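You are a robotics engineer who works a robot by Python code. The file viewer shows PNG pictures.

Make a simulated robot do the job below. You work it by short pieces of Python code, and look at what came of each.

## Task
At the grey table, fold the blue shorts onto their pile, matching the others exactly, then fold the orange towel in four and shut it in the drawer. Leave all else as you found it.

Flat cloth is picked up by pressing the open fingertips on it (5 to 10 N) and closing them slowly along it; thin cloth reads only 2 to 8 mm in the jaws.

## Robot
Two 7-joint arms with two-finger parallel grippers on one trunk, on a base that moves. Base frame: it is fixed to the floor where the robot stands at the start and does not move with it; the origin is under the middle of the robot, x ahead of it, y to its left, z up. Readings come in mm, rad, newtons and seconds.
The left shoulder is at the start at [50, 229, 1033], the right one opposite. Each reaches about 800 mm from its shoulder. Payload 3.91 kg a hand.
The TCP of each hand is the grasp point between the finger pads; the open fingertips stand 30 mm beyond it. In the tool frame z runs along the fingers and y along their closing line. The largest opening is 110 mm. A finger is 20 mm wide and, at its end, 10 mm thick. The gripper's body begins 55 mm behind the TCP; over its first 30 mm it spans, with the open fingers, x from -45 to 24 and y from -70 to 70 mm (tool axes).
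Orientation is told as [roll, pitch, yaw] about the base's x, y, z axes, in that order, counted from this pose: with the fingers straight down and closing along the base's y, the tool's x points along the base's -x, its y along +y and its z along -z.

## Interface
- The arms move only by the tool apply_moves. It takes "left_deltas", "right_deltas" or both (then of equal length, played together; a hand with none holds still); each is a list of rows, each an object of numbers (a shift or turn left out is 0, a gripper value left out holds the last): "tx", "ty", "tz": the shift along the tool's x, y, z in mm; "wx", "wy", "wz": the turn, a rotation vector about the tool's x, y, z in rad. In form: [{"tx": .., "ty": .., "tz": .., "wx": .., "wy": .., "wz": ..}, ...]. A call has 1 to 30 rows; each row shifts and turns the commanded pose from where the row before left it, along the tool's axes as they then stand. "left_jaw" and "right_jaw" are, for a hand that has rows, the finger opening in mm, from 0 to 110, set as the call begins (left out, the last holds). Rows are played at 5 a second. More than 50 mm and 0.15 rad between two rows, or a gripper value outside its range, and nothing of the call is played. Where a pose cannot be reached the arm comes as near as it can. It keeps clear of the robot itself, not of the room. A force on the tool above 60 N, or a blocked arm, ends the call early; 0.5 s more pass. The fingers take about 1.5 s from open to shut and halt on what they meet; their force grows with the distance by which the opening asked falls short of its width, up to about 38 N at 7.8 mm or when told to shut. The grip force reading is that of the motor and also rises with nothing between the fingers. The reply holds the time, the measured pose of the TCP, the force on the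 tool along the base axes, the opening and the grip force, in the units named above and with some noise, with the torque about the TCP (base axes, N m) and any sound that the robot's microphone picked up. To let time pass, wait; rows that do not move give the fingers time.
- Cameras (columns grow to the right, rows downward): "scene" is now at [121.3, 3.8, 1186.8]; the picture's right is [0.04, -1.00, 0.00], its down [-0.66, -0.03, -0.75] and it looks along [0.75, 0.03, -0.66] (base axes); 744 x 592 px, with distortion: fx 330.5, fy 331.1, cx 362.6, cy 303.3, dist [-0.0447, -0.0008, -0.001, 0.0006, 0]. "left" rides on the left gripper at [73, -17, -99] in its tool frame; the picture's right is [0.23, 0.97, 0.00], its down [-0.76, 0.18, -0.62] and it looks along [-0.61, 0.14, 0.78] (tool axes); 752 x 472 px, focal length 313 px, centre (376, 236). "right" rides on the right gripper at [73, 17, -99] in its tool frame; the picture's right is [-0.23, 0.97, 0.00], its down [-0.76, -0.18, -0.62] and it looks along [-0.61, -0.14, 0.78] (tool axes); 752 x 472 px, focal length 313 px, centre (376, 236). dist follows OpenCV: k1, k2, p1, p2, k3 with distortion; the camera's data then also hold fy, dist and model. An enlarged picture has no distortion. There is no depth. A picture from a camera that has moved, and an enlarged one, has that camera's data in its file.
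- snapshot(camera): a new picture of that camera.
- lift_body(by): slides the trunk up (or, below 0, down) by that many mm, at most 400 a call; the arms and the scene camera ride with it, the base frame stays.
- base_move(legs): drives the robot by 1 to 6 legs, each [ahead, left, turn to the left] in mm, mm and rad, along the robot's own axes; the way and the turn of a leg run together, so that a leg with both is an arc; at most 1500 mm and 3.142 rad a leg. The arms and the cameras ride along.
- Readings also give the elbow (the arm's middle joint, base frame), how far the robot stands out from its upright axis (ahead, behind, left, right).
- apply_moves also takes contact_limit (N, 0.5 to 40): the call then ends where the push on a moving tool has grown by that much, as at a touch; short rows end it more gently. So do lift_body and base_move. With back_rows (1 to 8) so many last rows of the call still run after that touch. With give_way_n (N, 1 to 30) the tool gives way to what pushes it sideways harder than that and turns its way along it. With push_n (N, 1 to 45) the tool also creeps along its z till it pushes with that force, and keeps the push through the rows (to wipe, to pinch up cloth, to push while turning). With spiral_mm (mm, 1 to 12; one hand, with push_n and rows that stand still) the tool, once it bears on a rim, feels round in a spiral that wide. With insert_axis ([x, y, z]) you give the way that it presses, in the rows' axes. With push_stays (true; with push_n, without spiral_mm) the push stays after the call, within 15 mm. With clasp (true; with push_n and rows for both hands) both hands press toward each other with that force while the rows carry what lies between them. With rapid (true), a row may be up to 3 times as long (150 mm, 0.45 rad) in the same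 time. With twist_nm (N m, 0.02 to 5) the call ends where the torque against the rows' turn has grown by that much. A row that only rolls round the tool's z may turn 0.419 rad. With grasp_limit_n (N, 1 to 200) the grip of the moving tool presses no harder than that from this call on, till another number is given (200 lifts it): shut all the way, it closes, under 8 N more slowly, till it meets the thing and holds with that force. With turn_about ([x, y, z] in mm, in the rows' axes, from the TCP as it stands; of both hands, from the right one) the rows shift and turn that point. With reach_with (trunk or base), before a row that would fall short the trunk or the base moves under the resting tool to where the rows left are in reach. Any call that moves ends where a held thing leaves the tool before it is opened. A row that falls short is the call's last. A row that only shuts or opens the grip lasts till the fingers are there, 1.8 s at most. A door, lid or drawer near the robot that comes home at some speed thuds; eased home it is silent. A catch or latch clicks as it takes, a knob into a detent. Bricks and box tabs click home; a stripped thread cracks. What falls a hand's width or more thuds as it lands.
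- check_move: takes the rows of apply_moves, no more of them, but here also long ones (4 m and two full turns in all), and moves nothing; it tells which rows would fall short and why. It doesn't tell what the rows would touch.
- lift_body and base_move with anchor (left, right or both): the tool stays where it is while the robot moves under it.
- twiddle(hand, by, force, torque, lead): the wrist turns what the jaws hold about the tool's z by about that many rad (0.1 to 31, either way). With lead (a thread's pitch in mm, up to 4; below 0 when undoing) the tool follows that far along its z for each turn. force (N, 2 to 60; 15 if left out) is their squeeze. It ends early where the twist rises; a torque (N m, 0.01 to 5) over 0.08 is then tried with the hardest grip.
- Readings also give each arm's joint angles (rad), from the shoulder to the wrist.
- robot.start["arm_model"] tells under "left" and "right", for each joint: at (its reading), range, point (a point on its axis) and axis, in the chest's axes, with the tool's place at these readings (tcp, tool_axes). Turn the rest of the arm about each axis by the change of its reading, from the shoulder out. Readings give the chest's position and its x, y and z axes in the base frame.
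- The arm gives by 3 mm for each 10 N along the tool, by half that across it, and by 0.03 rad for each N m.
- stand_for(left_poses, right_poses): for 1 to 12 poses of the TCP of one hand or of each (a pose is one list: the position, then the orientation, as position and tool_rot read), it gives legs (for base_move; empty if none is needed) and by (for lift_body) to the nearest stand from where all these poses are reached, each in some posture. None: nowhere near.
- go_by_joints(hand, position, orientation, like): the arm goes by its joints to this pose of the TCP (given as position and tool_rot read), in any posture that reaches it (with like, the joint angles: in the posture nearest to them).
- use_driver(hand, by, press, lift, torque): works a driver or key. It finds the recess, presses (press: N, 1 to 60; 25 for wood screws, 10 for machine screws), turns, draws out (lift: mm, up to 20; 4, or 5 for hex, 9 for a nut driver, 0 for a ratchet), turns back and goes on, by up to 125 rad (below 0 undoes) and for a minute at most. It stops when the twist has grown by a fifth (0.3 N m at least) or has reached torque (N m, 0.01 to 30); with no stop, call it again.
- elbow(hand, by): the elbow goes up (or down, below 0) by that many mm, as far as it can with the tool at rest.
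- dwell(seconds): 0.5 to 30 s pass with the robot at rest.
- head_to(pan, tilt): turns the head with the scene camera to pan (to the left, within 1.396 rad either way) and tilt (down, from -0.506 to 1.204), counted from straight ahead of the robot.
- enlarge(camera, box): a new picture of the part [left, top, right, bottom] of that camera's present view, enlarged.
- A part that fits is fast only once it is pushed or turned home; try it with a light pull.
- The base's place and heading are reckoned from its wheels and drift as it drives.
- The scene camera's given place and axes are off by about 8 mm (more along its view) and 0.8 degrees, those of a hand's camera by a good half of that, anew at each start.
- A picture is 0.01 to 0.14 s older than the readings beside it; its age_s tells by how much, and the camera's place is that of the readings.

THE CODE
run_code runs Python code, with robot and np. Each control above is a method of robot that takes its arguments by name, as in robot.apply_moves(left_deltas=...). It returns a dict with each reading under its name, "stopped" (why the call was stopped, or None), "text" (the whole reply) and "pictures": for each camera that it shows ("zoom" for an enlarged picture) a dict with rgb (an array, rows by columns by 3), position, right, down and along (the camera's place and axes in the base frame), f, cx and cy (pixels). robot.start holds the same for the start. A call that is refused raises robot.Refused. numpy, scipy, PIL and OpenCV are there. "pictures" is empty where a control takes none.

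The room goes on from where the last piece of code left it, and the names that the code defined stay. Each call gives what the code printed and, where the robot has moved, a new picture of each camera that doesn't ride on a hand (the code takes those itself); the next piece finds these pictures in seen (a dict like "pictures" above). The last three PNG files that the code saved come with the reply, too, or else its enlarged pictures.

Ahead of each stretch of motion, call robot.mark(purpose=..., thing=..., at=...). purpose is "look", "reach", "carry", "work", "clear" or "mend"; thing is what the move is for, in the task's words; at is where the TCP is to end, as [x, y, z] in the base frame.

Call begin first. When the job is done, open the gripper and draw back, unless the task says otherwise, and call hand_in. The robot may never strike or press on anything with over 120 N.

Request:
begin()

```text
The code runs in /workdir/runs/start0.
clock: 0.0
left_position: [494.2, 295.0, 903.9]
left_tool_rot: [0.003, 0.007, -0.003]
left_force: [0.0, 0.0, 0.0]
left_moment: [0.0, 0.0, 0.0]
left_finger_gap: 109.9
left_gripper_force: 0.1
left_joint angles: [1.682, 0.927, -1.534, 1.597, 1.642, -1.702, 0.672]
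left_elbow: [251.1, 465.1, 1056.0]
right_position: [462.5, -135.8, 947.4]
right_tool_rot: [0.002, 0.0, -0.007]
right_force: [0.0, 0.0, 0.0]
right_moment: [0.0, 0.0, 0.0]
right_finger_gap: 109.9
right_gripper_force: 0.1
right_joint angles: [1.806, 0.611, -1.553, 1.688, -1.36, 1.696, -2.044]
right_elbow: [308.0, -391.0, 1095.1]
trunk travel left (down, up): [-253.0, 250.0]
robot x, y, heading: [0.2, 1.1, -0.003]
stands out: [540.0, 300.0, 530.0, 450.0]
chest position: [0.0, 0.1, 1032.8]
chest axes: [[1.0, 0.0, 0.0], [0.0, 1.0, 0.0], [0.0, 0.0, 1.0]]
head pan, tilt: [0.04, 0.719]
at 0 s; pictures: scene
```

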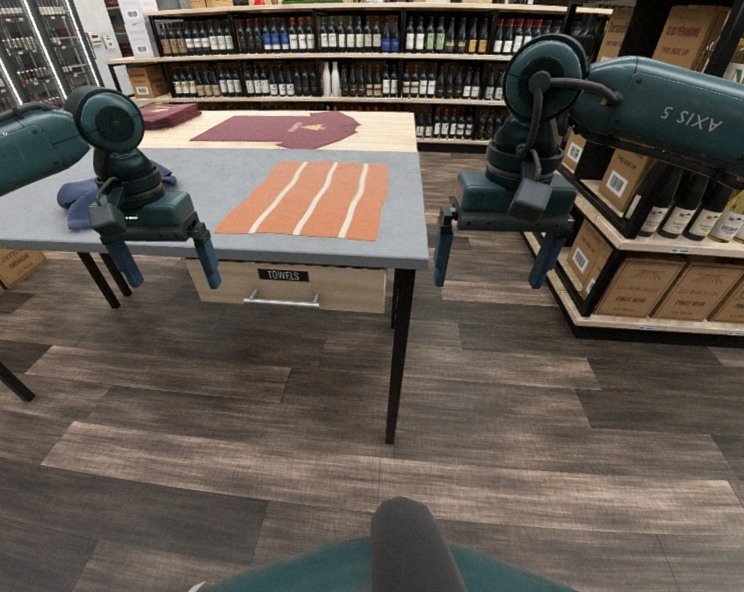

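```python
from PIL import Image
import cv2, os, json
print(robot.start.keys())
print({k:v for k,v in robot.start['pictures']['scene'].items() if k!='rgb'})
print(robot.start['arm_model'])
def save(p,name):
    Image.fromarray(p['rgb']).save(name)
l=robot.snapshot(camera='left')['pictures']['left']; save(l,'l.png')
r=robot.snapshot(camera='right')['pictures']['right']; save(r,'r.png')
z=robot.enlarge(camera='scene',box=[0,90,440,330])['pictures']['zoom']; save(z,'z.png')
print({k:v for k,v in z.items() if k!='rgb'}, z['rgb'].shape)
```

```text
dict_keys(['stopped', 'text', 'clock', 'left_position', 'left_tool_rot', 'left_force', 'left_moment', 'left_finger_gap', 'left_gripper_force', 'left_joint angles', 'left_elbow', 'right_position', 'right_tool_rot', 'right_force', 'right_moment', 'right_finger_gap', 'right_gripper_force', 'right_joint angles', 'right_elbow', 'trunk travel left (down, up)', 'robot x, y, heading', 'stands out', 'chest position', 'chest axes', 'head pan, tilt', 'pictures', 'arm_model'])
{'position': array([ 121.3,    3.8, 1186.8]), 'right': array([ 0.041 , -0.9992,  0.    ]), 'down': array([-0.6577, -0.027 , -0.7528]), 'along': array([ 0.7522,  0.0308, -0.6582]), 'f': 330.5, 'cx': 362.6, 'cy': 303.3, 'fy': 331.1, 'dist': array([-0.0447, -0.0008, -0.001 ,  0.0006,  0.    ]), 'model': 'radial', 'age_s': 0.032}
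{'left': {'at': [1.68197, 0.92694, -1.53467, 1.59715, 1.64288, -1.70117, 0.67213], 'range': [[-1.15192, 2.96706], [-0.40143, 2.56563], [-2.56563, 2.56563], [0.03491, 2.51327], [-2.86234, 2.86234], [-2.00713, 2.00713], [-3.00197, 3.00197]], 'point': [[50.0, 164.6, 0.0], [50.0, 229.0, 0.0], [105.5, 303.4, 6.2], [250.7, 464.9, 23.1], [337.4, 421.0, 36.3], [495.4, 294.4, 61.4], [495.0, 294.5, 6.4]], 'axis': [[0.0, -1.0, 0.0], [-0.111, 0.0, 0.9938], [-0.5966, -0.7998, -0.0666], [0.1396, -0.0217, -0.99], [-0.7743, 0.6208, -0.1228], [-0.6257, -0.7801, 0.0017], [0.0067, -0.0032, 1.0]], 'slides': [False, False, False, False, False, False, False], 'tcp': [494.1, 295.0, -128.6], 'tool_axes': [[-1.0, 0.0039, 0.0067], [0.004, 1.0, 0.0032], [-0.0067, 0.0032, -1.0]]}, 'right': {'at': [1.80607, 0.61156, -1.55352, 1.68686, -1.35961, 1.69663, -2.0443], 'range': [[-1.15192, 2.96706], [-0.40143, 2.56563], [-2.56563, 2.56563], [0.03491, 2.51327], [-2.86234, 2.86234], [-2.00713, 2.00713], [-3.00197, 3.00197]], 'point': [[50.0, -164.6, 0.0], [50.0, -229.0, 0.0], [124.0, -282.4, 17.7], [307.9, -390.6, 62.2], [369.0, -315.7, 78.5], [462.5, -136.2, 104.5], [462.5, -136.1, 49.5]], 'axis': [[0.0, -1.0, 0.0], [0.233, 0.0, -0.9725], [0.7962, -0.5741, 0.1908], [-0.2427, -0.0142, 0.97], [0.4582, 0.8797, 0.1275], [-0.887, 0.4619, 0.001], [0.0, 0.0022, -1.0]], 'slides': [False, False, False, False, False, False, False], 'tcp': [462.5, -135.8, -85.5], 'tool_axes': [[-1.0, 0.0066, 0.0], [0.0066, 1.0, 0.0022], [0.0, 0.0022, -1.0]]}}
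{'position': array([ 121.3,    3.8, 1186.8]), 'right': array([ 0.041 , -0.9992,  0.    ]), 'down': array([-0.6577, -0.027 , -0.7528]), 'along': array([ 0.7522,  0.0308, -0.6582]), 'f': 514.3, 'cx': 621.1, 'cy': 454.0, 'age_s': 0.032} (590, 744, 3)
at 0 s; pictures: l.png, r.png, z.png
```

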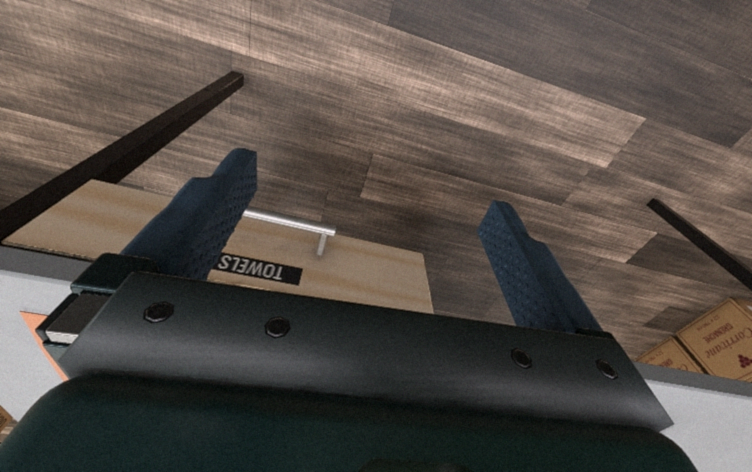

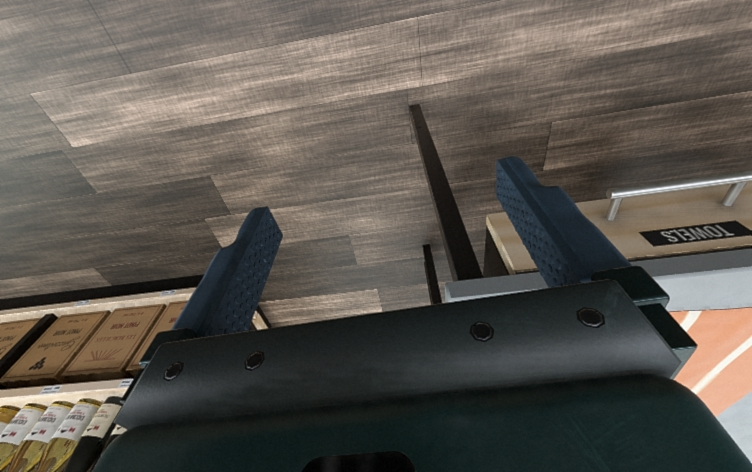

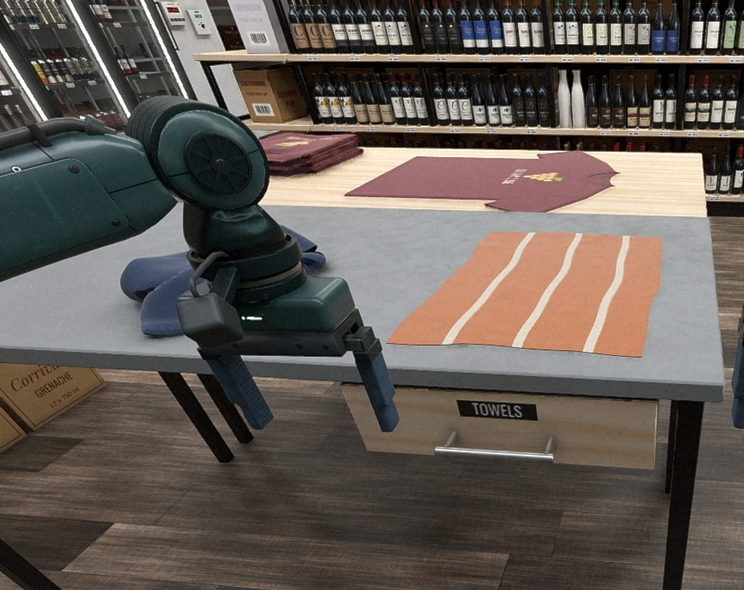

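```python
from scipy.spatial.transform import Rotation as Rot
def ray(p,u,v):
    if 'dist' in p and p.get('dist') is not None:
        K=np.array([[p['f'],0,p['cx']],[0,p.get('fy',p['f']),p['cy']],[0,0,1]])
        x,y=cv2.undistortPoints(np.array([[[u,v]]],float),K,np.array(p['dist'],float))[0,0]
    else:
        x=(u-p['cx'])/p['f']; y=(v-p['cy'])/p['f']
    d=np.array(p['along'])+x*np.array(p['right'])+y*np.array(p['down'])
    return np.array(p['position'],float), d/np.linalg.norm(d)
def hit(p,u,v,z):
    o,d=ray(p,u,v); return o+d*(z-o[2])/d[2]
def proj(p,P):
    P=np.atleast_2d(np.array(P,float))-np.array(p['position'])
    X=P@np.array(p['right']);Y=P@np.array(p['down']);Z=P@np.array(p['along'])
    x=X/Z;y=Y/Z
    if 'dist' in p and p.get('dist') is not None:
        k1,k2,p1,p2,k3=p['dist']; r2=x*x+y*y
        s=1+k1*r2+k2*r2**2+k3*r2**3
        x,y=x*s+2*p1*x*y+p2*(r2+2*x*x), y*s+p1*(r2+2*y*y)+2*p2*x*y
    return np.stack([p['cx']+p['f']*x,p['cy']+p.get('fy',p['f'])*y],-1)
def tri(obs):
    A=np.zeros((3,3));b=np.zeros(3)
    for p,u,v in obs:
        o,d=ray(p,u,v);M=np.eye(3)-np.outer(d,d);A+=M;b+=M@o
    P=np.linalg.solve(A,b)
    return P,[np.round(proj(p,P)[0]-[u,v],1).tolist() for p,u,v in obs]
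np.set_printoptions(precision=1,suppress=True,linewidth=150)
s0=robot.start['pictures']['scene']; l0=l; r0=r; z0=z
print(hit(s0,390,443,0), hit(s0,28,400,0),hit(s0,115,307,0))
print('leg foot',tri([(s0,390,443),(l0,238,76),(r0,415,105)]))
print('handle r end',tri([(z0,553,458),(r0,609,195)]))
print('handle l end',tri([(z0,436,451),(l0,335,233)]))
print('corner',tri([(z0,725,384),(r0,445,298)]))
print('towel near right',tri([(z0,642,356),(l0,20,312)]))
robot.mark(purpose='look',thing='pile of shorts',at=[494,295,904])
res=robot.head_to(pan=0.75,tilt=0.62)
print(res['text'])
```

```text
[697.7 -74.    0. ] [ 789.8 1464.     0. ] [1388.7 1428.     0. ]
leg foot (array([706.4, -68.9,  -9.7]), [[-1.5, -1.1], [-0.1, 0.3], [-2.0, -1.0]])
handle r end (array([661.2, 122.4, 703.6]), [[-0.0, -0.1], [-0.1, -0.1]])
handle l end (array([645. , 281.1, 722.9]), [[-0.6, 1.0], [-0.9, 1.2]])
corner (array([ 665. , -105.3,  827.6]), [[1.3, 2.5], [2.1, 2.7]])
towel near right (array([736.8,   0.7, 818.5]), [[-0.2, 5.0], [-4.1, 7.3]])
clock: 1.5
left_position: [494.2, 295.0, 903.9]
left_tool_rot: [0.003, 0.007, -0.003]
left_force: [0.0, -0.1, 0.1]
left_moment: [0.0, 0.0, 0.0]
left_finger_gap: 109.9
left_gripper_force: 0.0
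left_joint angles: [1.682, 0.927, -1.534, 1.597, 1.642, -1.702, 0.672]
left_elbow: [251.1, 465.1, 1056.0]
right_position: [462.5, -135.8, 947.4]
right_tool_rot: [0.002, 0.0, -0.007]
right_force: [-0.2, -0.2, 0.0]
right_moment: [0.03, -0.02, 0.0]
right_finger_gap: 109.9
right_gripper_force: 0.0
right_joint angles: [1.806, 0.611, -1.553, 1.688, -1.36, 1.696, -2.044]
right_elbow: [308.0, -391.0, 1095.1]
trunk travel left (down, up): [-253.0, 250.0]
robot x, y, heading: [0.2, 1.1, -0.003]
stands out: [540.0, 300.0, 530.0, 450.0]
chest position: [0.0, 0.1, 1032.8]
chest axes: [[1.0, 0.0, 0.0], [0.0, 1.0, 0.0], [0.0, 0.0, 1.0]]
head pan, tilt: [0.75, 0.621]
at 1 s; pictures: scene
```

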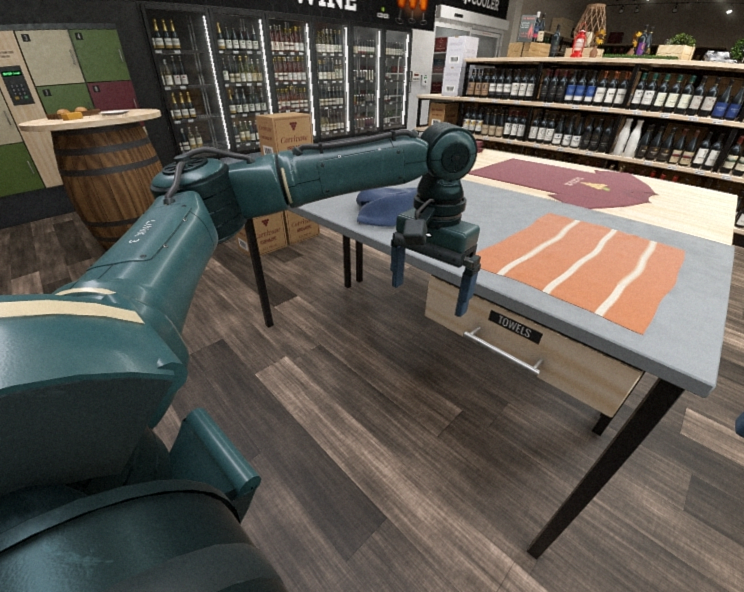

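```python
s1=seen['scene']
for uv in [(715,385),(290,208)]:
    print(hit(s1,*uv,830))
print('shorts',hit(s1,370,220,830),hit(s0,70,228,830),hit(s0,175,185,830))
print('far', hit(s0,418,152,830),hit(s0,140,148,830), 'near',hit(s0,0,240,830),hit(s0,427,260,830))
print('left leg',tri([(s0,28,400),(s1,270,325)]), hit(s1,270,325,0))
robot.mark(purpose='reach',thing='blue shorts',at=[700,1100,1120])
res=robot.lift_body(by=220)
res=robot.base_move(legs=[[200,800,0]])
print(res['text'])
res=robot.head_to(pan=0.0,tilt=0.8)
```

```text
[ 677.1 -109.   830. ]
[699.6 944.5 830. ]
shorts [797.4 686.4 830. ] [767.6 718.  830. ] [1021.4  580.5  830. ]
far [1340.2 -140.4  830. ] [1386.6  902.2  830. ] near [712.9 859.2 830. ] [660.9 -98.7 830. ]
left leg (array([ 619. , 1086.4,  310.1]), [[-0.2, -1.1], [-0.3, 0.8]]) [ 806.  1448.9    0. ]
clock: 12.2
left_position: [698.6, 1111.3, 1124.3]
left_tool_rot: [0.004, 0.007, 0.0]
left_force: [0.2, -0.1, -0.2]
left_moment: [0.02, 0.02, 0.01]
left_finger_gap: 109.9
left_gripper_force: 0.1
left_joint angles: [1.676, 0.927, -1.527, 1.597, 1.639, -1.703, 0.672]
left_elbow: [455.0, 1280.9, 1276.0]
right_position: [668.7, 680.3, 1167.5]
right_tool_rot: [0.002, 0.0, -0.002]
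right_force: [0.2, -0.3, 0.0]
right_moment: [0.05, 0.03, 0.0]
right_finger_gap: 109.9
right_gripper_force: 0.0
right_joint angles: [1.803, 0.613, -1.552, 1.688, -1.361, 1.698, -2.044]
right_elbow: [515.0, 425.0, 1315.2]
trunk travel left (down, up): [-474.0, 29.0]
robot x, y, heading: [206.1, 814.7, 0.005]
stands out: [540.0, 300.0, 530.0, 450.0]
chest position: [205.7, 814.2, 1253.5]
chest axes: [[1.0, 0.0044, -0.0001], [-0.0044, 1.0, 0.0003], [0.0001, -0.0003, 1.0]]
head pan, tilt: [0.75, 0.621]
at 14 s; pictures: scene
```

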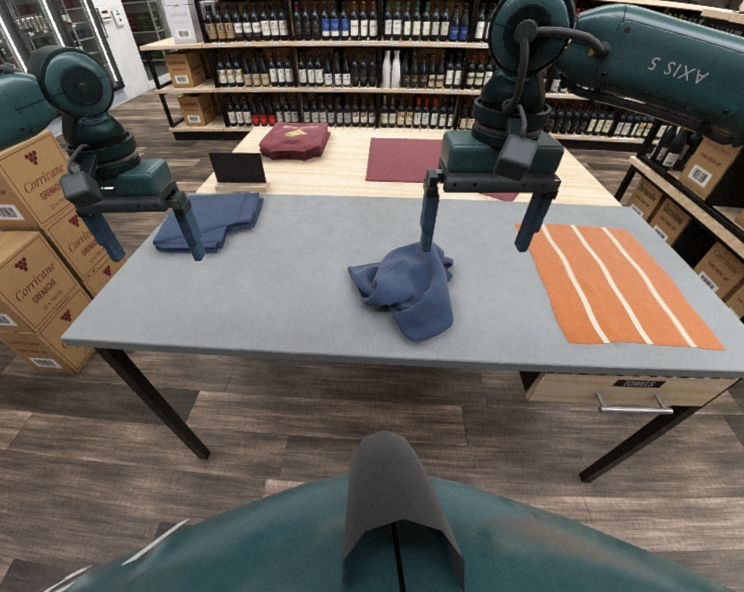

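```python
s2=seen['scene']
print({k:v for k,v in s2.items() if k!='rgb'})
z1=robot.enlarge(camera='scene',box=[140,160,280,272])['pictures']['zoom']; save(z1,'z1.png')
z2=robot.enlarge(camera='scene',box=[325,230,475,350])['pictures']['zoom']; save(z2,'z2.png')
l=robot.snapshot(camera='left')['pictures']['left']; save(l,'l.png')
r=robot.snapshot(camera='right')['pictures']['right']; 
l2=l;r2=r
for uv in [(62,338),(742,372),(195,195),(630,207)]:
    print(hit(s2,*uv,830))
```

```text
{'position': array([ 323. ,  815.4, 1400.4]), 'right': array([ 0., -1.,  0.]), 'down': array([-0.7, -0. , -0.7]), 'along': array([ 0.7,  0. , -0.7]), 'f': 330.5, 'cx': 362.6, 'cy': 303.3, 'fy': 331.1, 'dist': array([-0., -0., -0.,  0.,  0.]), 'model': 'radial', 'age_s': 0.034}
[ 764.3 1502.4  830. ]
[679.1  10.5 830. ]
[1423.5 1431.1  830. ]
[1358.7 -122.1  830. ]
at 14 s; pictures: z1.png, z2.png, l.png
```

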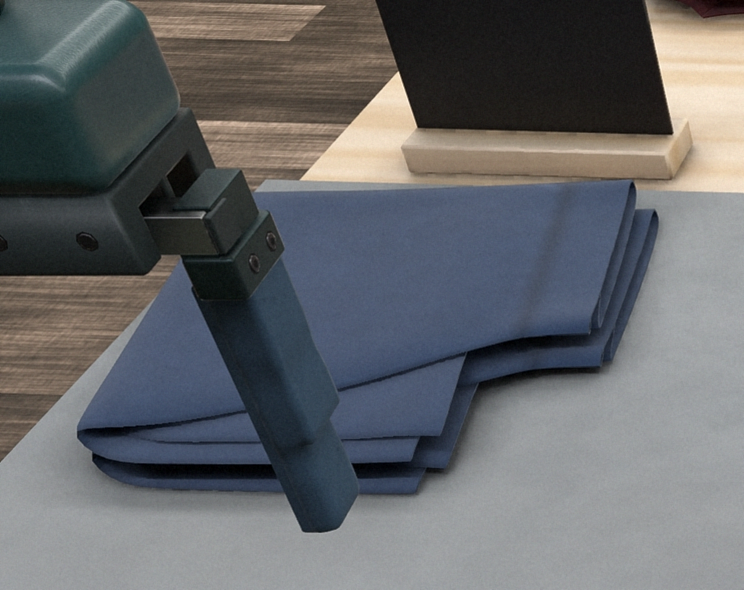

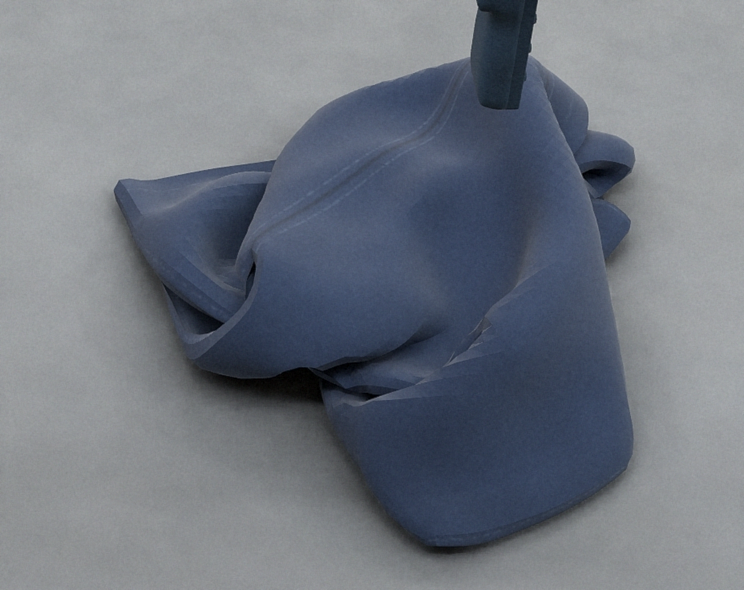

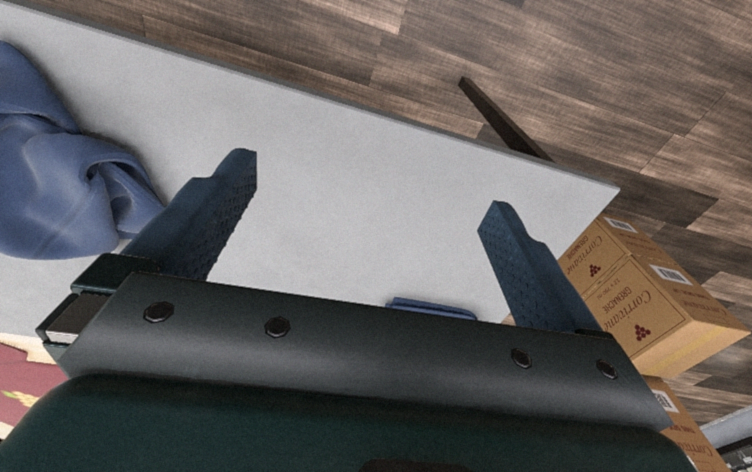

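```python
np.set_printoptions(precision=3,suppress=True,linewidth=150)
print('near left corner',tri([(s2,62,338),(l2,620,187),(s1,290,208)]), tri([(s2,62,338),(l2,620,187)]))
def ortho(p,xr,yr,z,sc=1.5,grid=50,name=None):
    # picture: up=+x, right=-y
    H=int((xr[1]-xr[0])*sc);W=int((yr[1]-yr[0])*sc)
    X=xr[1]-np.arange(H)/sc;Y=yr[1]-np.arange(W)/sc
    YY,XX=np.meshgrid(Y,X)
    P=np.stack([XX.ravel(),YY.ravel(),np.full(XX.size,z)],-1)
    uv=proj(p,P).astype(np.float32)
    im=cv2.remap(np.ascontiguousarray(p['rgb']),uv[:,0].reshape(H,W),uv[:,1].reshape(H,W),cv2.INTER_CUBIC)
    if grid:
        ov=im.copy()
        for x in range(int(np.ceil(xr[0]/grid))*grid,int(xr[1])+1,grid):
            v=int((xr[1]-x)*sc);cv2.line(ov,(0,v),(W,v),(255,255,0),1)
        for y in range(int(np.ceil(yr[0]/grid))*grid,int(yr[1])+1,grid):
            u=int((yr[1]-y)*sc);cv2.line(ov,(u,0),(u,H),(255,255,0),1)
        im=cv2.addWeighted(ov,0.25,im,0.75,0)
        for x in range(int(np.ceil(xr[0]/grid))*grid,int(xr[1])+1,grid):
            v=int((xr[1]-x)*sc);cv2.putText(im,str(x),(2,v-2),0,0.4,(255,0,0),1)
        for y in range(int(np.ceil(yr[0]/grid))*grid,int(yr[1])+1,grid):
            u=int((yr[1]-y)*sc);cv2.putText(im,str(y),(u+2,12),0,0.4,(255,0,0),1)
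    if name: Image.fromarray(im).save(name)
    return im
ortho(s2,(600,1500),(-150,1550),830,sc=0.8,grid=100,name='o0.png')
ortho(z1,(1000,1450),(1050,1550),855,sc=2,name='o1.png')
save(r2,'r.png')
```

```text
near left corner (array([ 886.165, 1542.357,  697.347]), [[43.2, -4.7], [-59.2, 25.7], [-40.2, -11.7]]) (array([ 759.427, 1487.987,  835.443]), [[3.0, 0.3], [4.7, 0.6]])
at 14 s; pictures: o0.png, o1.png, r.png
```

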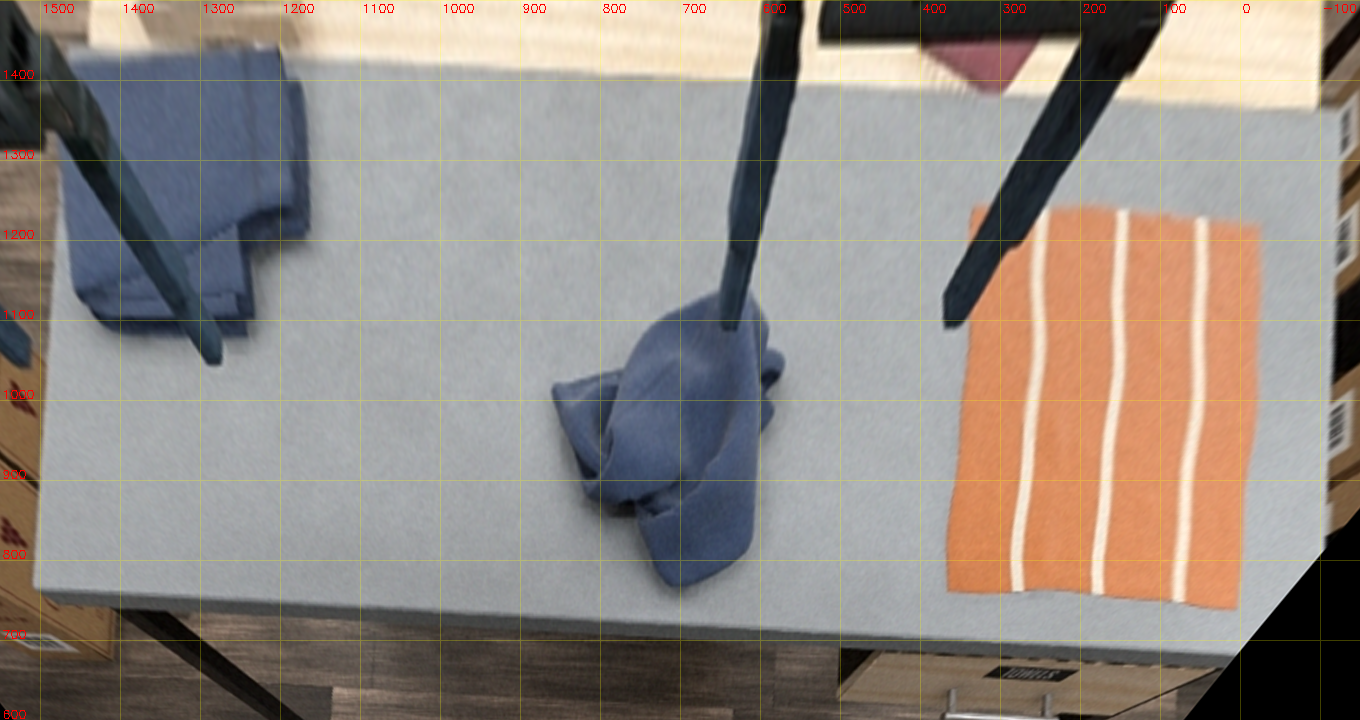

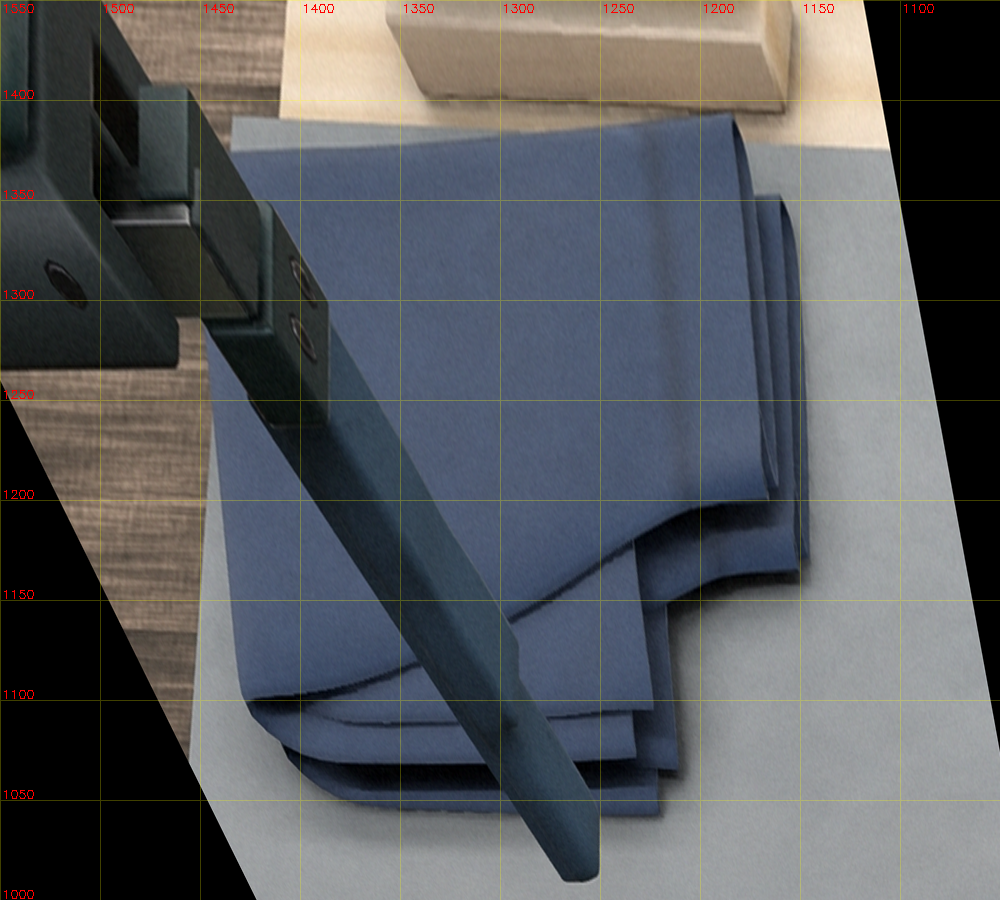

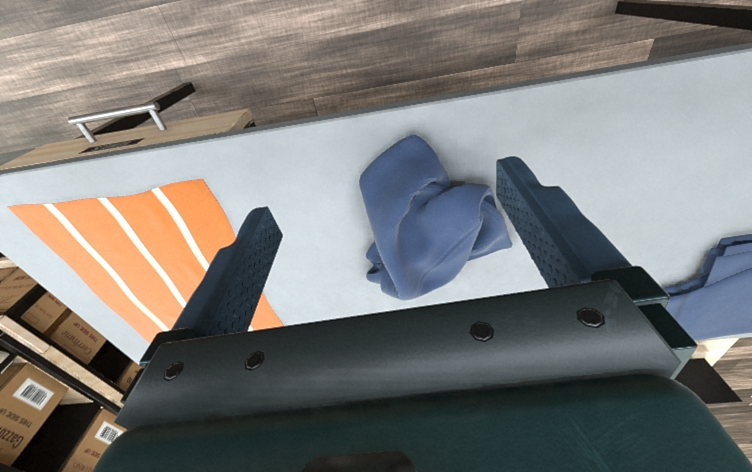

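```python
def zoom(cam,box,name,gain=1.0):
    p=robot.enlarge(camera=cam,box=box)['pictures']['zoom']
    im=p['rgb']
    if gain!=1: im=np.clip(im.astype(float)*gain,0,255).astype(np.uint8)
    Image.fromarray(im).save(name); return p
za=zoom('scene',[338,232,464,346],'za.png',1.5)
zb=zoom('right',[340,125,530,305],'zb.png',1.3)
zc=zoom('left',[0,30,200,280],'zc.png',1.3)
print(za['rgb'].shape,zb['rgb'].shape,zc['rgb'].shape)
```

```text
(590, 744, 3) (472, 752, 3) (472, 752, 3)
at 14 s; pictures: za.png, zb.png, zc.png
```

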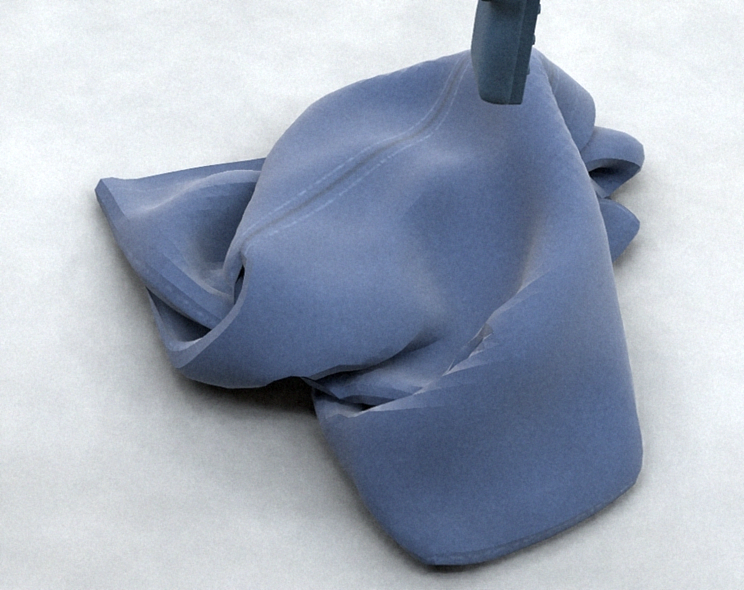

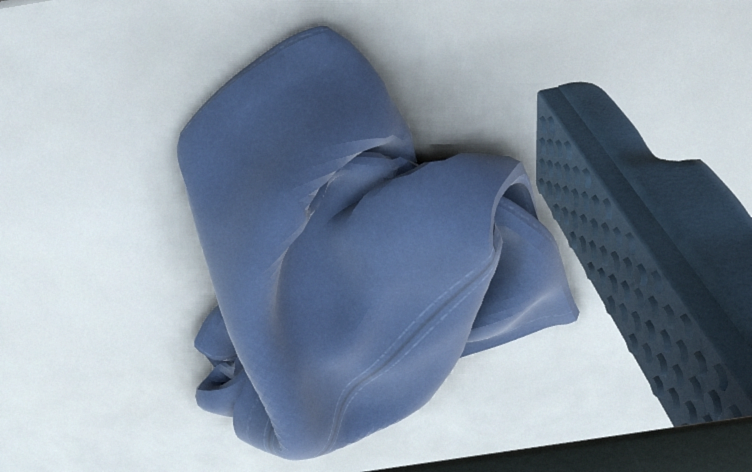

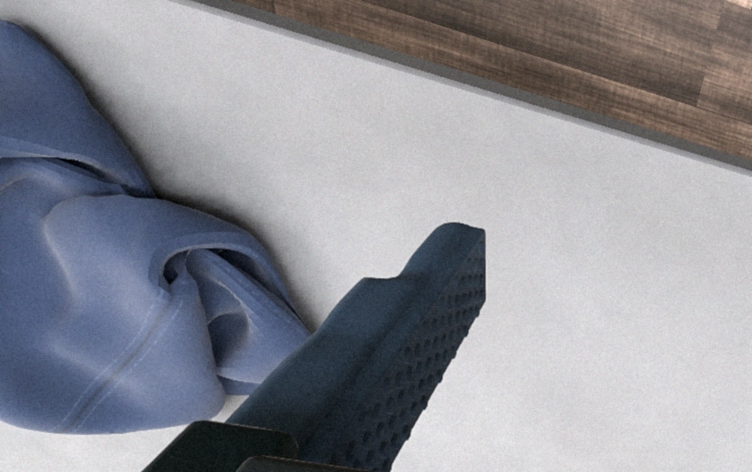

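```python
np.set_printoptions(precision=1,suppress=True,linewidth=150)
for p,uv in [(s2,(30,368)),(s2,(76,373)),(s2,(205,458)),(s2,(585,481)),(l2,(463,79)),(l2,(603,213)),(l2,(640,230)),(l2,(690,262)),(s1,(262,254)),(s1,(318,240)),(s1,(130,255))]:
    print(uv,hit(p,*uv,0))
print('towel corner NL',tri([(s2,568,343),(r2,203,179)]))
print('towel corner NR',tri([(s2,725,350),(r2,9,206)]))
print('left corner',tri([(za,97,188),(zb,579,318)]))
print('hem corner',tri([(za,432,566),(zb,325,26)]))
print('hem corner2',tri([(za,641,478),(zb,179,143)]))
print('crotch',tri([(za,243,243),(zb,497,255),(zc,170,290)]))
print('loop',tri([(za,643,160),(zb,198,398)]))
print('corner r',tri([(za,638,225),(zb,197,345)]))
ortho(s2,(500,1900),(1300,2900),0,sc=0.6,grid=200,name='o0.png')
ortho(zb,(720,1150),(520,900),850,sc=2.2,name='o1.png')
```

```text
(30, 368) [1205.6 2555.2    0. ]
(76, 373) [1184.5 2277.7    0. ]
(205, 458) [ 793.7 1469.5    0. ]
(585, 481) [707.6 -66.4   0. ]
(463, 79) [ 797.9 1458.9    0. ]
(603, 213) [1187.2 2333.1    0. ]
(640, 230) [1233.8 2578.9    0. ]
(690, 262) [1357.4 3000.7    0. ]
(262, 254) [1269.9 2245.2    0. ]
(318, 240) [1741.2 2115.9    0. ]
(130, 255) [ 530.8 3033.9    0. ]
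towel corner NL (array([767.9, 366.1, 818.3]), [[-3.0, 0.7], [-4.0, 1.1]])
towel corner NR (array([742.4,   0.1, 813.8]), [[-4.2, 2.5], [-6.0, 3.5]])
left corner (array([1026.4,  860.6,  818.8]), [[-1.1, -1.9], [-1.2, -1.4]])
hem corner (array([767.5, 712.2, 829.6]), [[-8.1, -5.0], [-6.8, -2.8]])
hem corner2 (array([819.8, 615. , 825.9]), [[-10.5, -4.2], [-7.8, -2.1]])
crotch (array([899.8, 789.2, 882.7]), [[-4.8, 13.4], [-1.8, -8.1], [-7.8, 14.8]])
loop (array([1003.9,  583.4,  857.4]), [[-3.9, -2.3], [-3.0, -1.5]])
corner r (array([956.5, 594.5, 854.9]), [[-4.6, -2.4], [-3.5, -1.4]])
at 14 s; pictures: o0.png, o1.png
```

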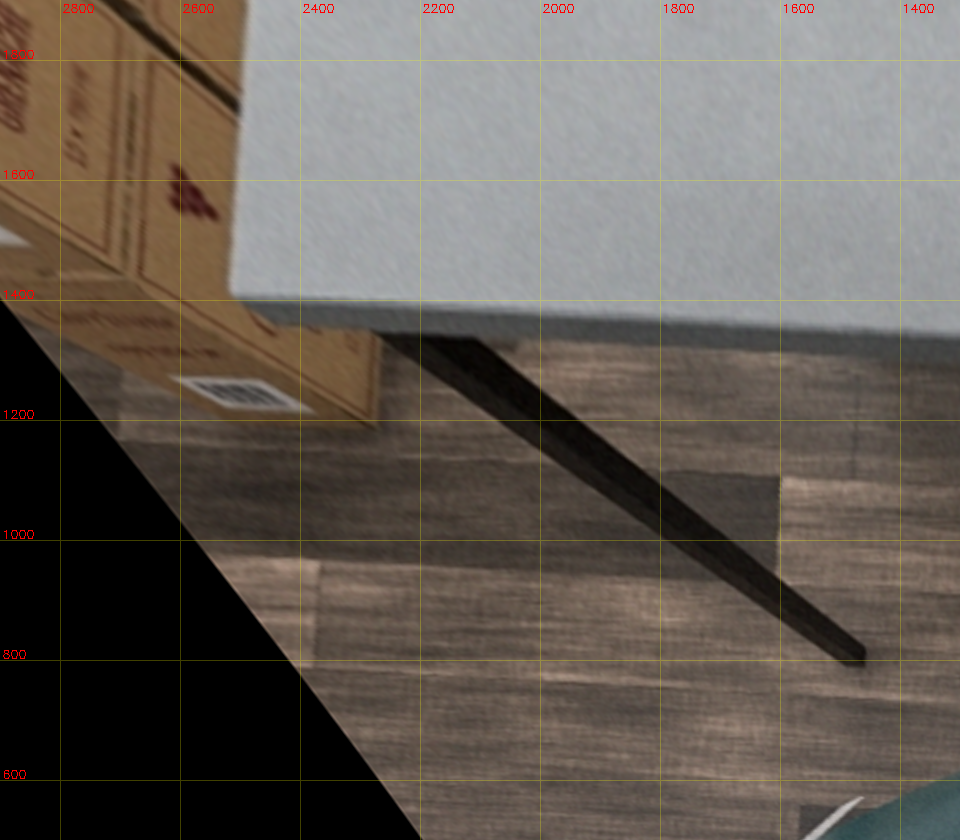

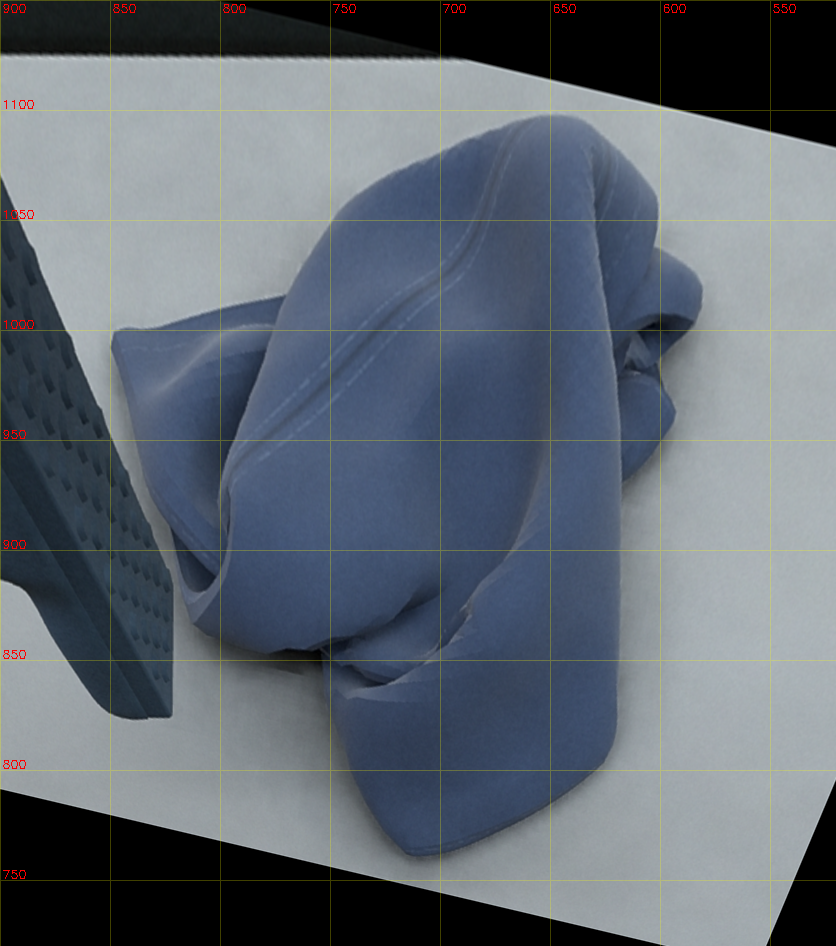

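```python
from scipy.spatial.transform import Slerp
R0=np.diag([-1.,1,-1])
def Rm(rpy): return Rot.from_euler('xyz',rpy).as_matrix()@R0
def rpy_of(R): return Rot.from_matrix(R@R0.T).as_euler('xyz')
ST={}
def upd(res):
    for k,v in res.items():
        if k not in('pictures',): ST[k]=v
    return res
upd(res)
def pose(h): return np.array(ST[h+'_position'],float),Rm(ST[h+'_tool_rot'])
def rows_from(p,R,poses):
    rows=[]
    for q,Q in poses:
        t=R.T@(np.array(q,float)-p); w=Rot.from_matrix(R.T@Q).as_rotvec()
        rows.append(dict(tx=float(t[0]),ty=float(t[1]),tz=float(t[2]),wx=float(w[0]),wy=float(w[1]),wz=float(w[2])))
        p,R=np.array(q,float),Q
    return rows
def chk(h,poses):
    p,R=pose(h)
    return robot.check_move(**{h+'_deltas':rows_from(p,R,poses)})
def brief(res):
    print('t',res.get('clock'),'stopped',res.get('stopped'))
    for h in('left','right'):
        print(' ',h,res[h+'_position'],res[h+'_tool_rot'],'F',res[h+'_force'],'gap',res[h+'_finger_gap'],res[h+'_gripper_force'],'elb',res[h+'_elbow'])
    print('  base',res['robot x, y, heading'],'chest z',res['chest position'][2])
    extra=[ln for ln in res['text'].split('\n') if not any(ln.startswith(k) for k in ['clock','left_','right_','trunk travel','robot x','stands out','chest','head pan'])]
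    if extra: print('  ',extra)
for z in (900,1000,1100):
  for x in (560,500,450,400):
    c=chk('right',[((x,760,z),Rm([0,0,0]))])
    print(z,x,c['text'][:300])
```

```text
900 560 every row is in reach
900 500 every row is in reach
900 450 every row is in reach
900 400 right hand would fall short: row 1 (row 1: the arm would meet the robot's body; short by 21.0 mm and 0.0 rad; no clear posture reaches the last pose from here; it does with the base -71.0 mm ahead and 71.0 to the left; it does with the tool turned by [-0.192, 0.192, 0.0] rad about the base axes; wit
1000 560 every row is in reach
1000 500 every row is in reach
1000 450 every row is in reach
1000 400 right hand would fall short: row 1 (row 1: the arm would meet the robot's body; short by 47.0 mm and 0.0 rad; no clear posture reaches the last pose from here; it does with the base -71.0 mm ahead and 71.0 to the left; it does with the tool turned by [-0.367, 0.367, 0.0] rad about the base axes; wit
1100 560 every row is in reach
1100 500 every row is in reach
1100 450 every row is in reach
1100 400 right hand would fall short: row 1 (row 1: the arm would meet the robot's body; short by 53.0 mm and 0.0 rad; no clear posture reaches the last pose from here; it does with the base -71.0 mm ahead and 71.0 to the left; it does with the tool turned by [0.0, 0.524, 0.0] rad about the base axes; with r
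at 14 s; pictures: scene
```

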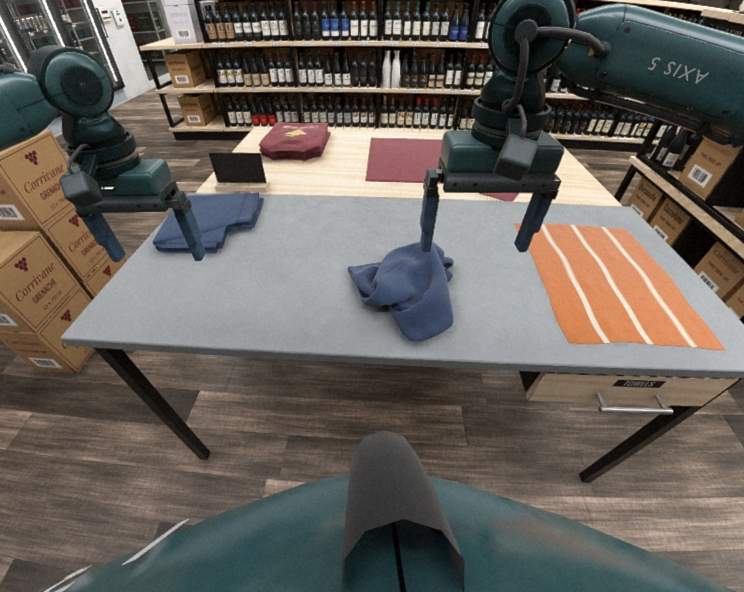

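```python
import re
def ok(h,P,R):
    c=chk(h,[(P,R)]); return c['text']
print(chk('right',[((560,760,900),R0)]).keys())
for z in (760,700,640):
  for x in (480,440,400,360,320):
    t=ok('right',(x,790,z),Rm([0,0.5,0]))
    print(z,x,t[:140])
```

```text
dict_keys(['stopped', 'text', 'every row is in reach', 'pictures'])
760 480 every row is in reach
760 440 every row is in reach
760 400 every row is in reach
760 360 right hand would fall short: row 1 (row 1: the arm would meet the robot's body; short by 55.0 mm and 0.052 rad; the last pose is in reach wi
760 320 right hand would fall short: row 1 (row 1: the arm would meet the robot's body; short by 72.0 mm and 0.07 rad; no clear posture reaches the 
700 480 every row is in reach
700 440 every row is in reach
700 400 every row is in reach
700 360 right hand would fall short: row 1 (row 1: the arm would meet the robot's body; short by 61.0 mm and 0.052 rad; no clear posture reaches the
700 320 right hand would fall short: row 1 (row 1: the arm would meet the robot's body; short by 122.0 mm and 0.105 rad; no clear posture reaches th
640 480 every row is in reach
640 440 every row is in reach
640 400 right hand would fall short: row 1 (row 1: the arm would meet the robot's body; short by 4.0 mm and 0.0 rad; the last pose is in reach with 
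640 360 right hand would fall short: row 1 (row 1: the arm would meet the robot's body; short by 66.0 mm and 0.052 rad; no clear posture reaches the
640 320 right hand would fall short: row 1 (row 1: the arm would meet the robot's body; short by 133.0 mm and 0.105 rad; no clear posture reaches th
at 14 s; pictures: scene
```

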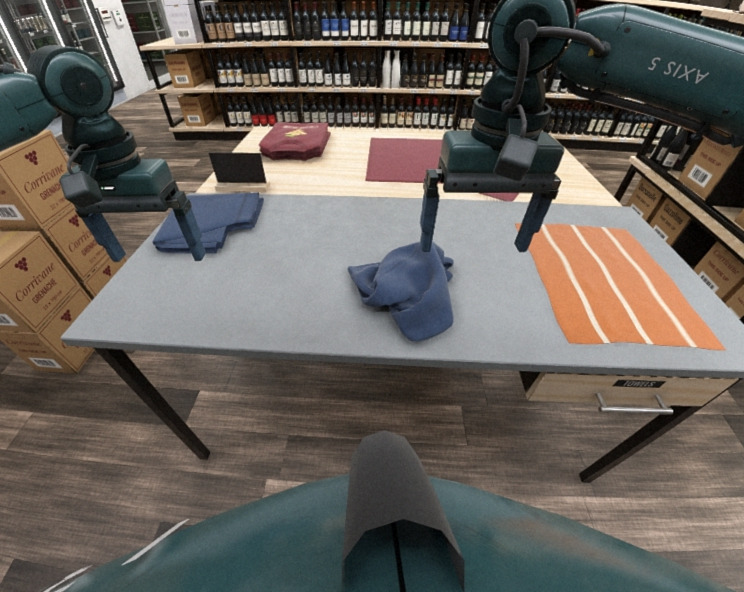

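```python
robot.mark(purpose='reach',thing='blue shorts',at=[900,620,1167])
res=upd(robot.base_move(legs=[[235,-25,-0.06]]))
brief(res)
r3=robot.snapshot(camera='right')['pictures']['right']; save(r3,'r.png')
l3=robot.snapshot(camera='left')['pictures']['left']; save(l3,'l.png')
```

```text
t 15.8 stopped None
  left [949.4, 1052.8, 1123.9] [0.004, 0.007, -0.056] F [0.2, -0.1, -0.2] gap 109.9 0.1 elb [715.1, 1235.1, 1275.8]
  right [895.8, 624.4, 1167.3] [0.002, 0.0, -0.058] F [0.3, -0.1, -0.1] gap 109.9 0.1 elb [727.9, 378.1, 1315.1]
  base [443.8, 785.2, -0.053] chest z 1253.6
at 16 s; pictures: scene, r.png, l.png
```

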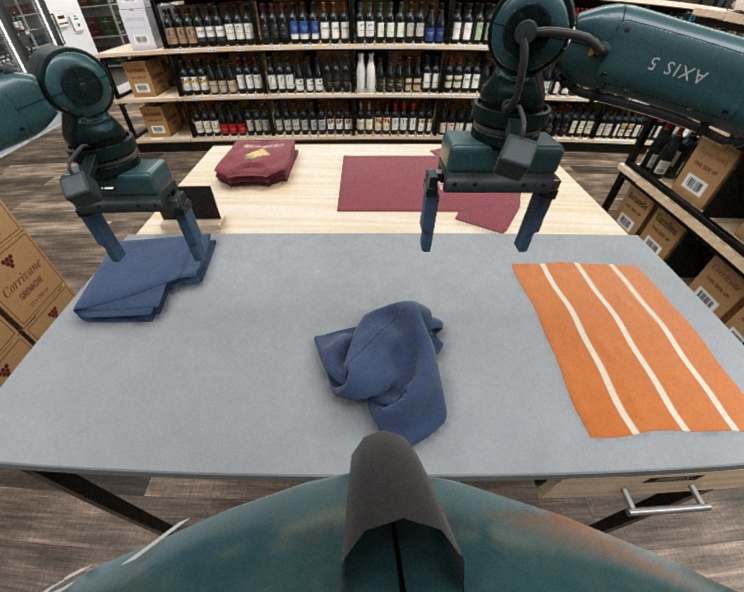

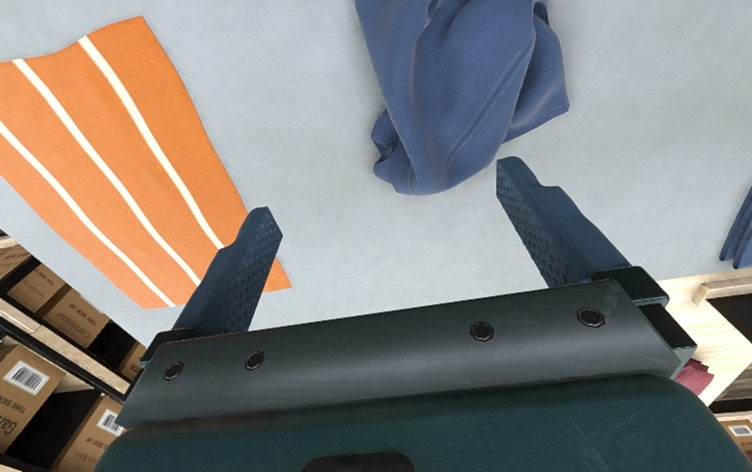

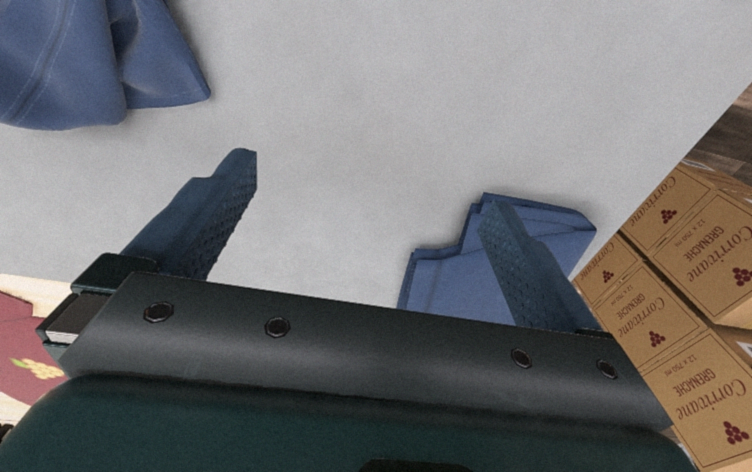

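```python
s3=seen['scene']
za3=zoom('scene',[370,285,470,365],'za.png',1.5)
zb3=zoom('right',[350,90,510,200],'zb.png',1.3)
zc3=zoom('scene',[60,215,230,335],'zc.png',1.3)
print('towel NL',tri([(s3,591,437),(r3,141,15)]))
print('towel FL',tri([(s3,512,264),(r3,291,288)]))
print('left corner',tri([(s3,314,337),(r3,569,108),(l3,211,97)]))
```

```text
towel NL (array([768.7, 363.7, 816. ]), [[-5.2, 0.3], [-8.0, 0.5]])
towel FL (array([1229.9,  344.6,  840.4]), [[-1.4, 0.1], [-1.8, 0.4]])
left corner (array([1016.3,  862.1,  826.5]), [[0.2, 0.7], [0.8, -4.6], [-1.0, 5.9]])
at 16 s; pictures: za.png, zb.png, zc.png
```

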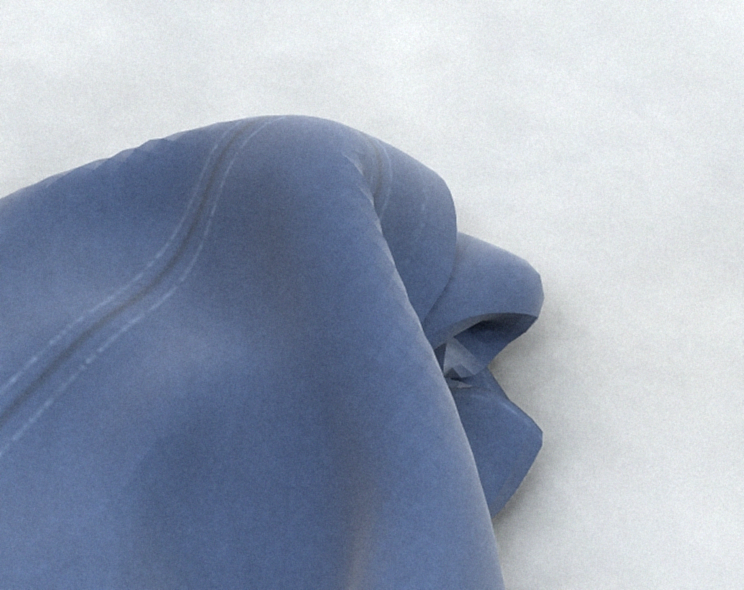

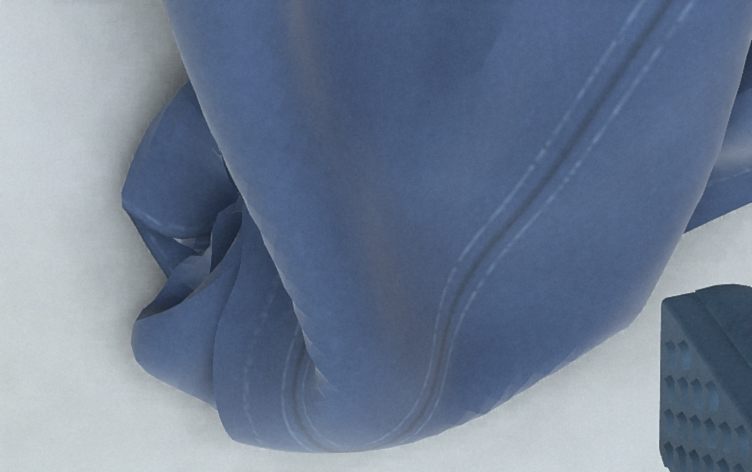

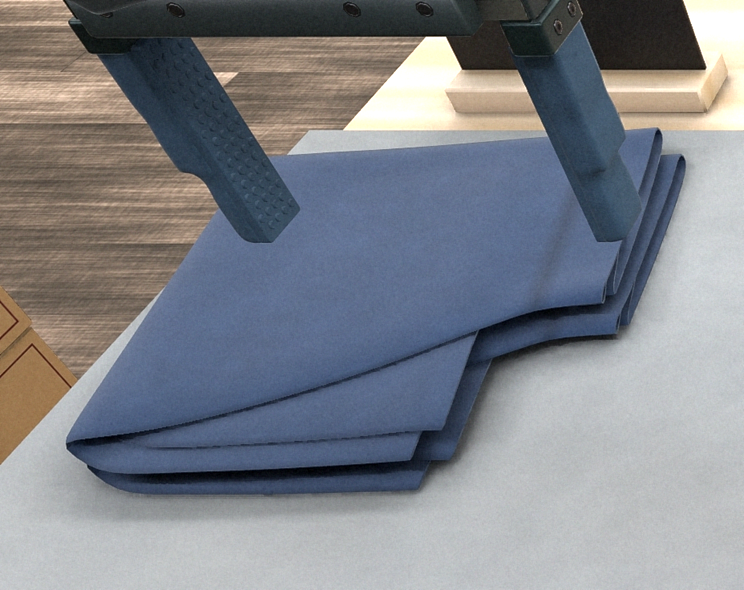

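```python
zd=zoom('scene',[165,235,225,300],'za.png',1.7)
ze=zoom('right',[690,170,752,280],'zb.png',1.7)
zf=zoom('left',[390,180,610,320],'zc.png',1.5)
```

```text
at 16 s; pictures: za.png, zb.png, zc.png
```

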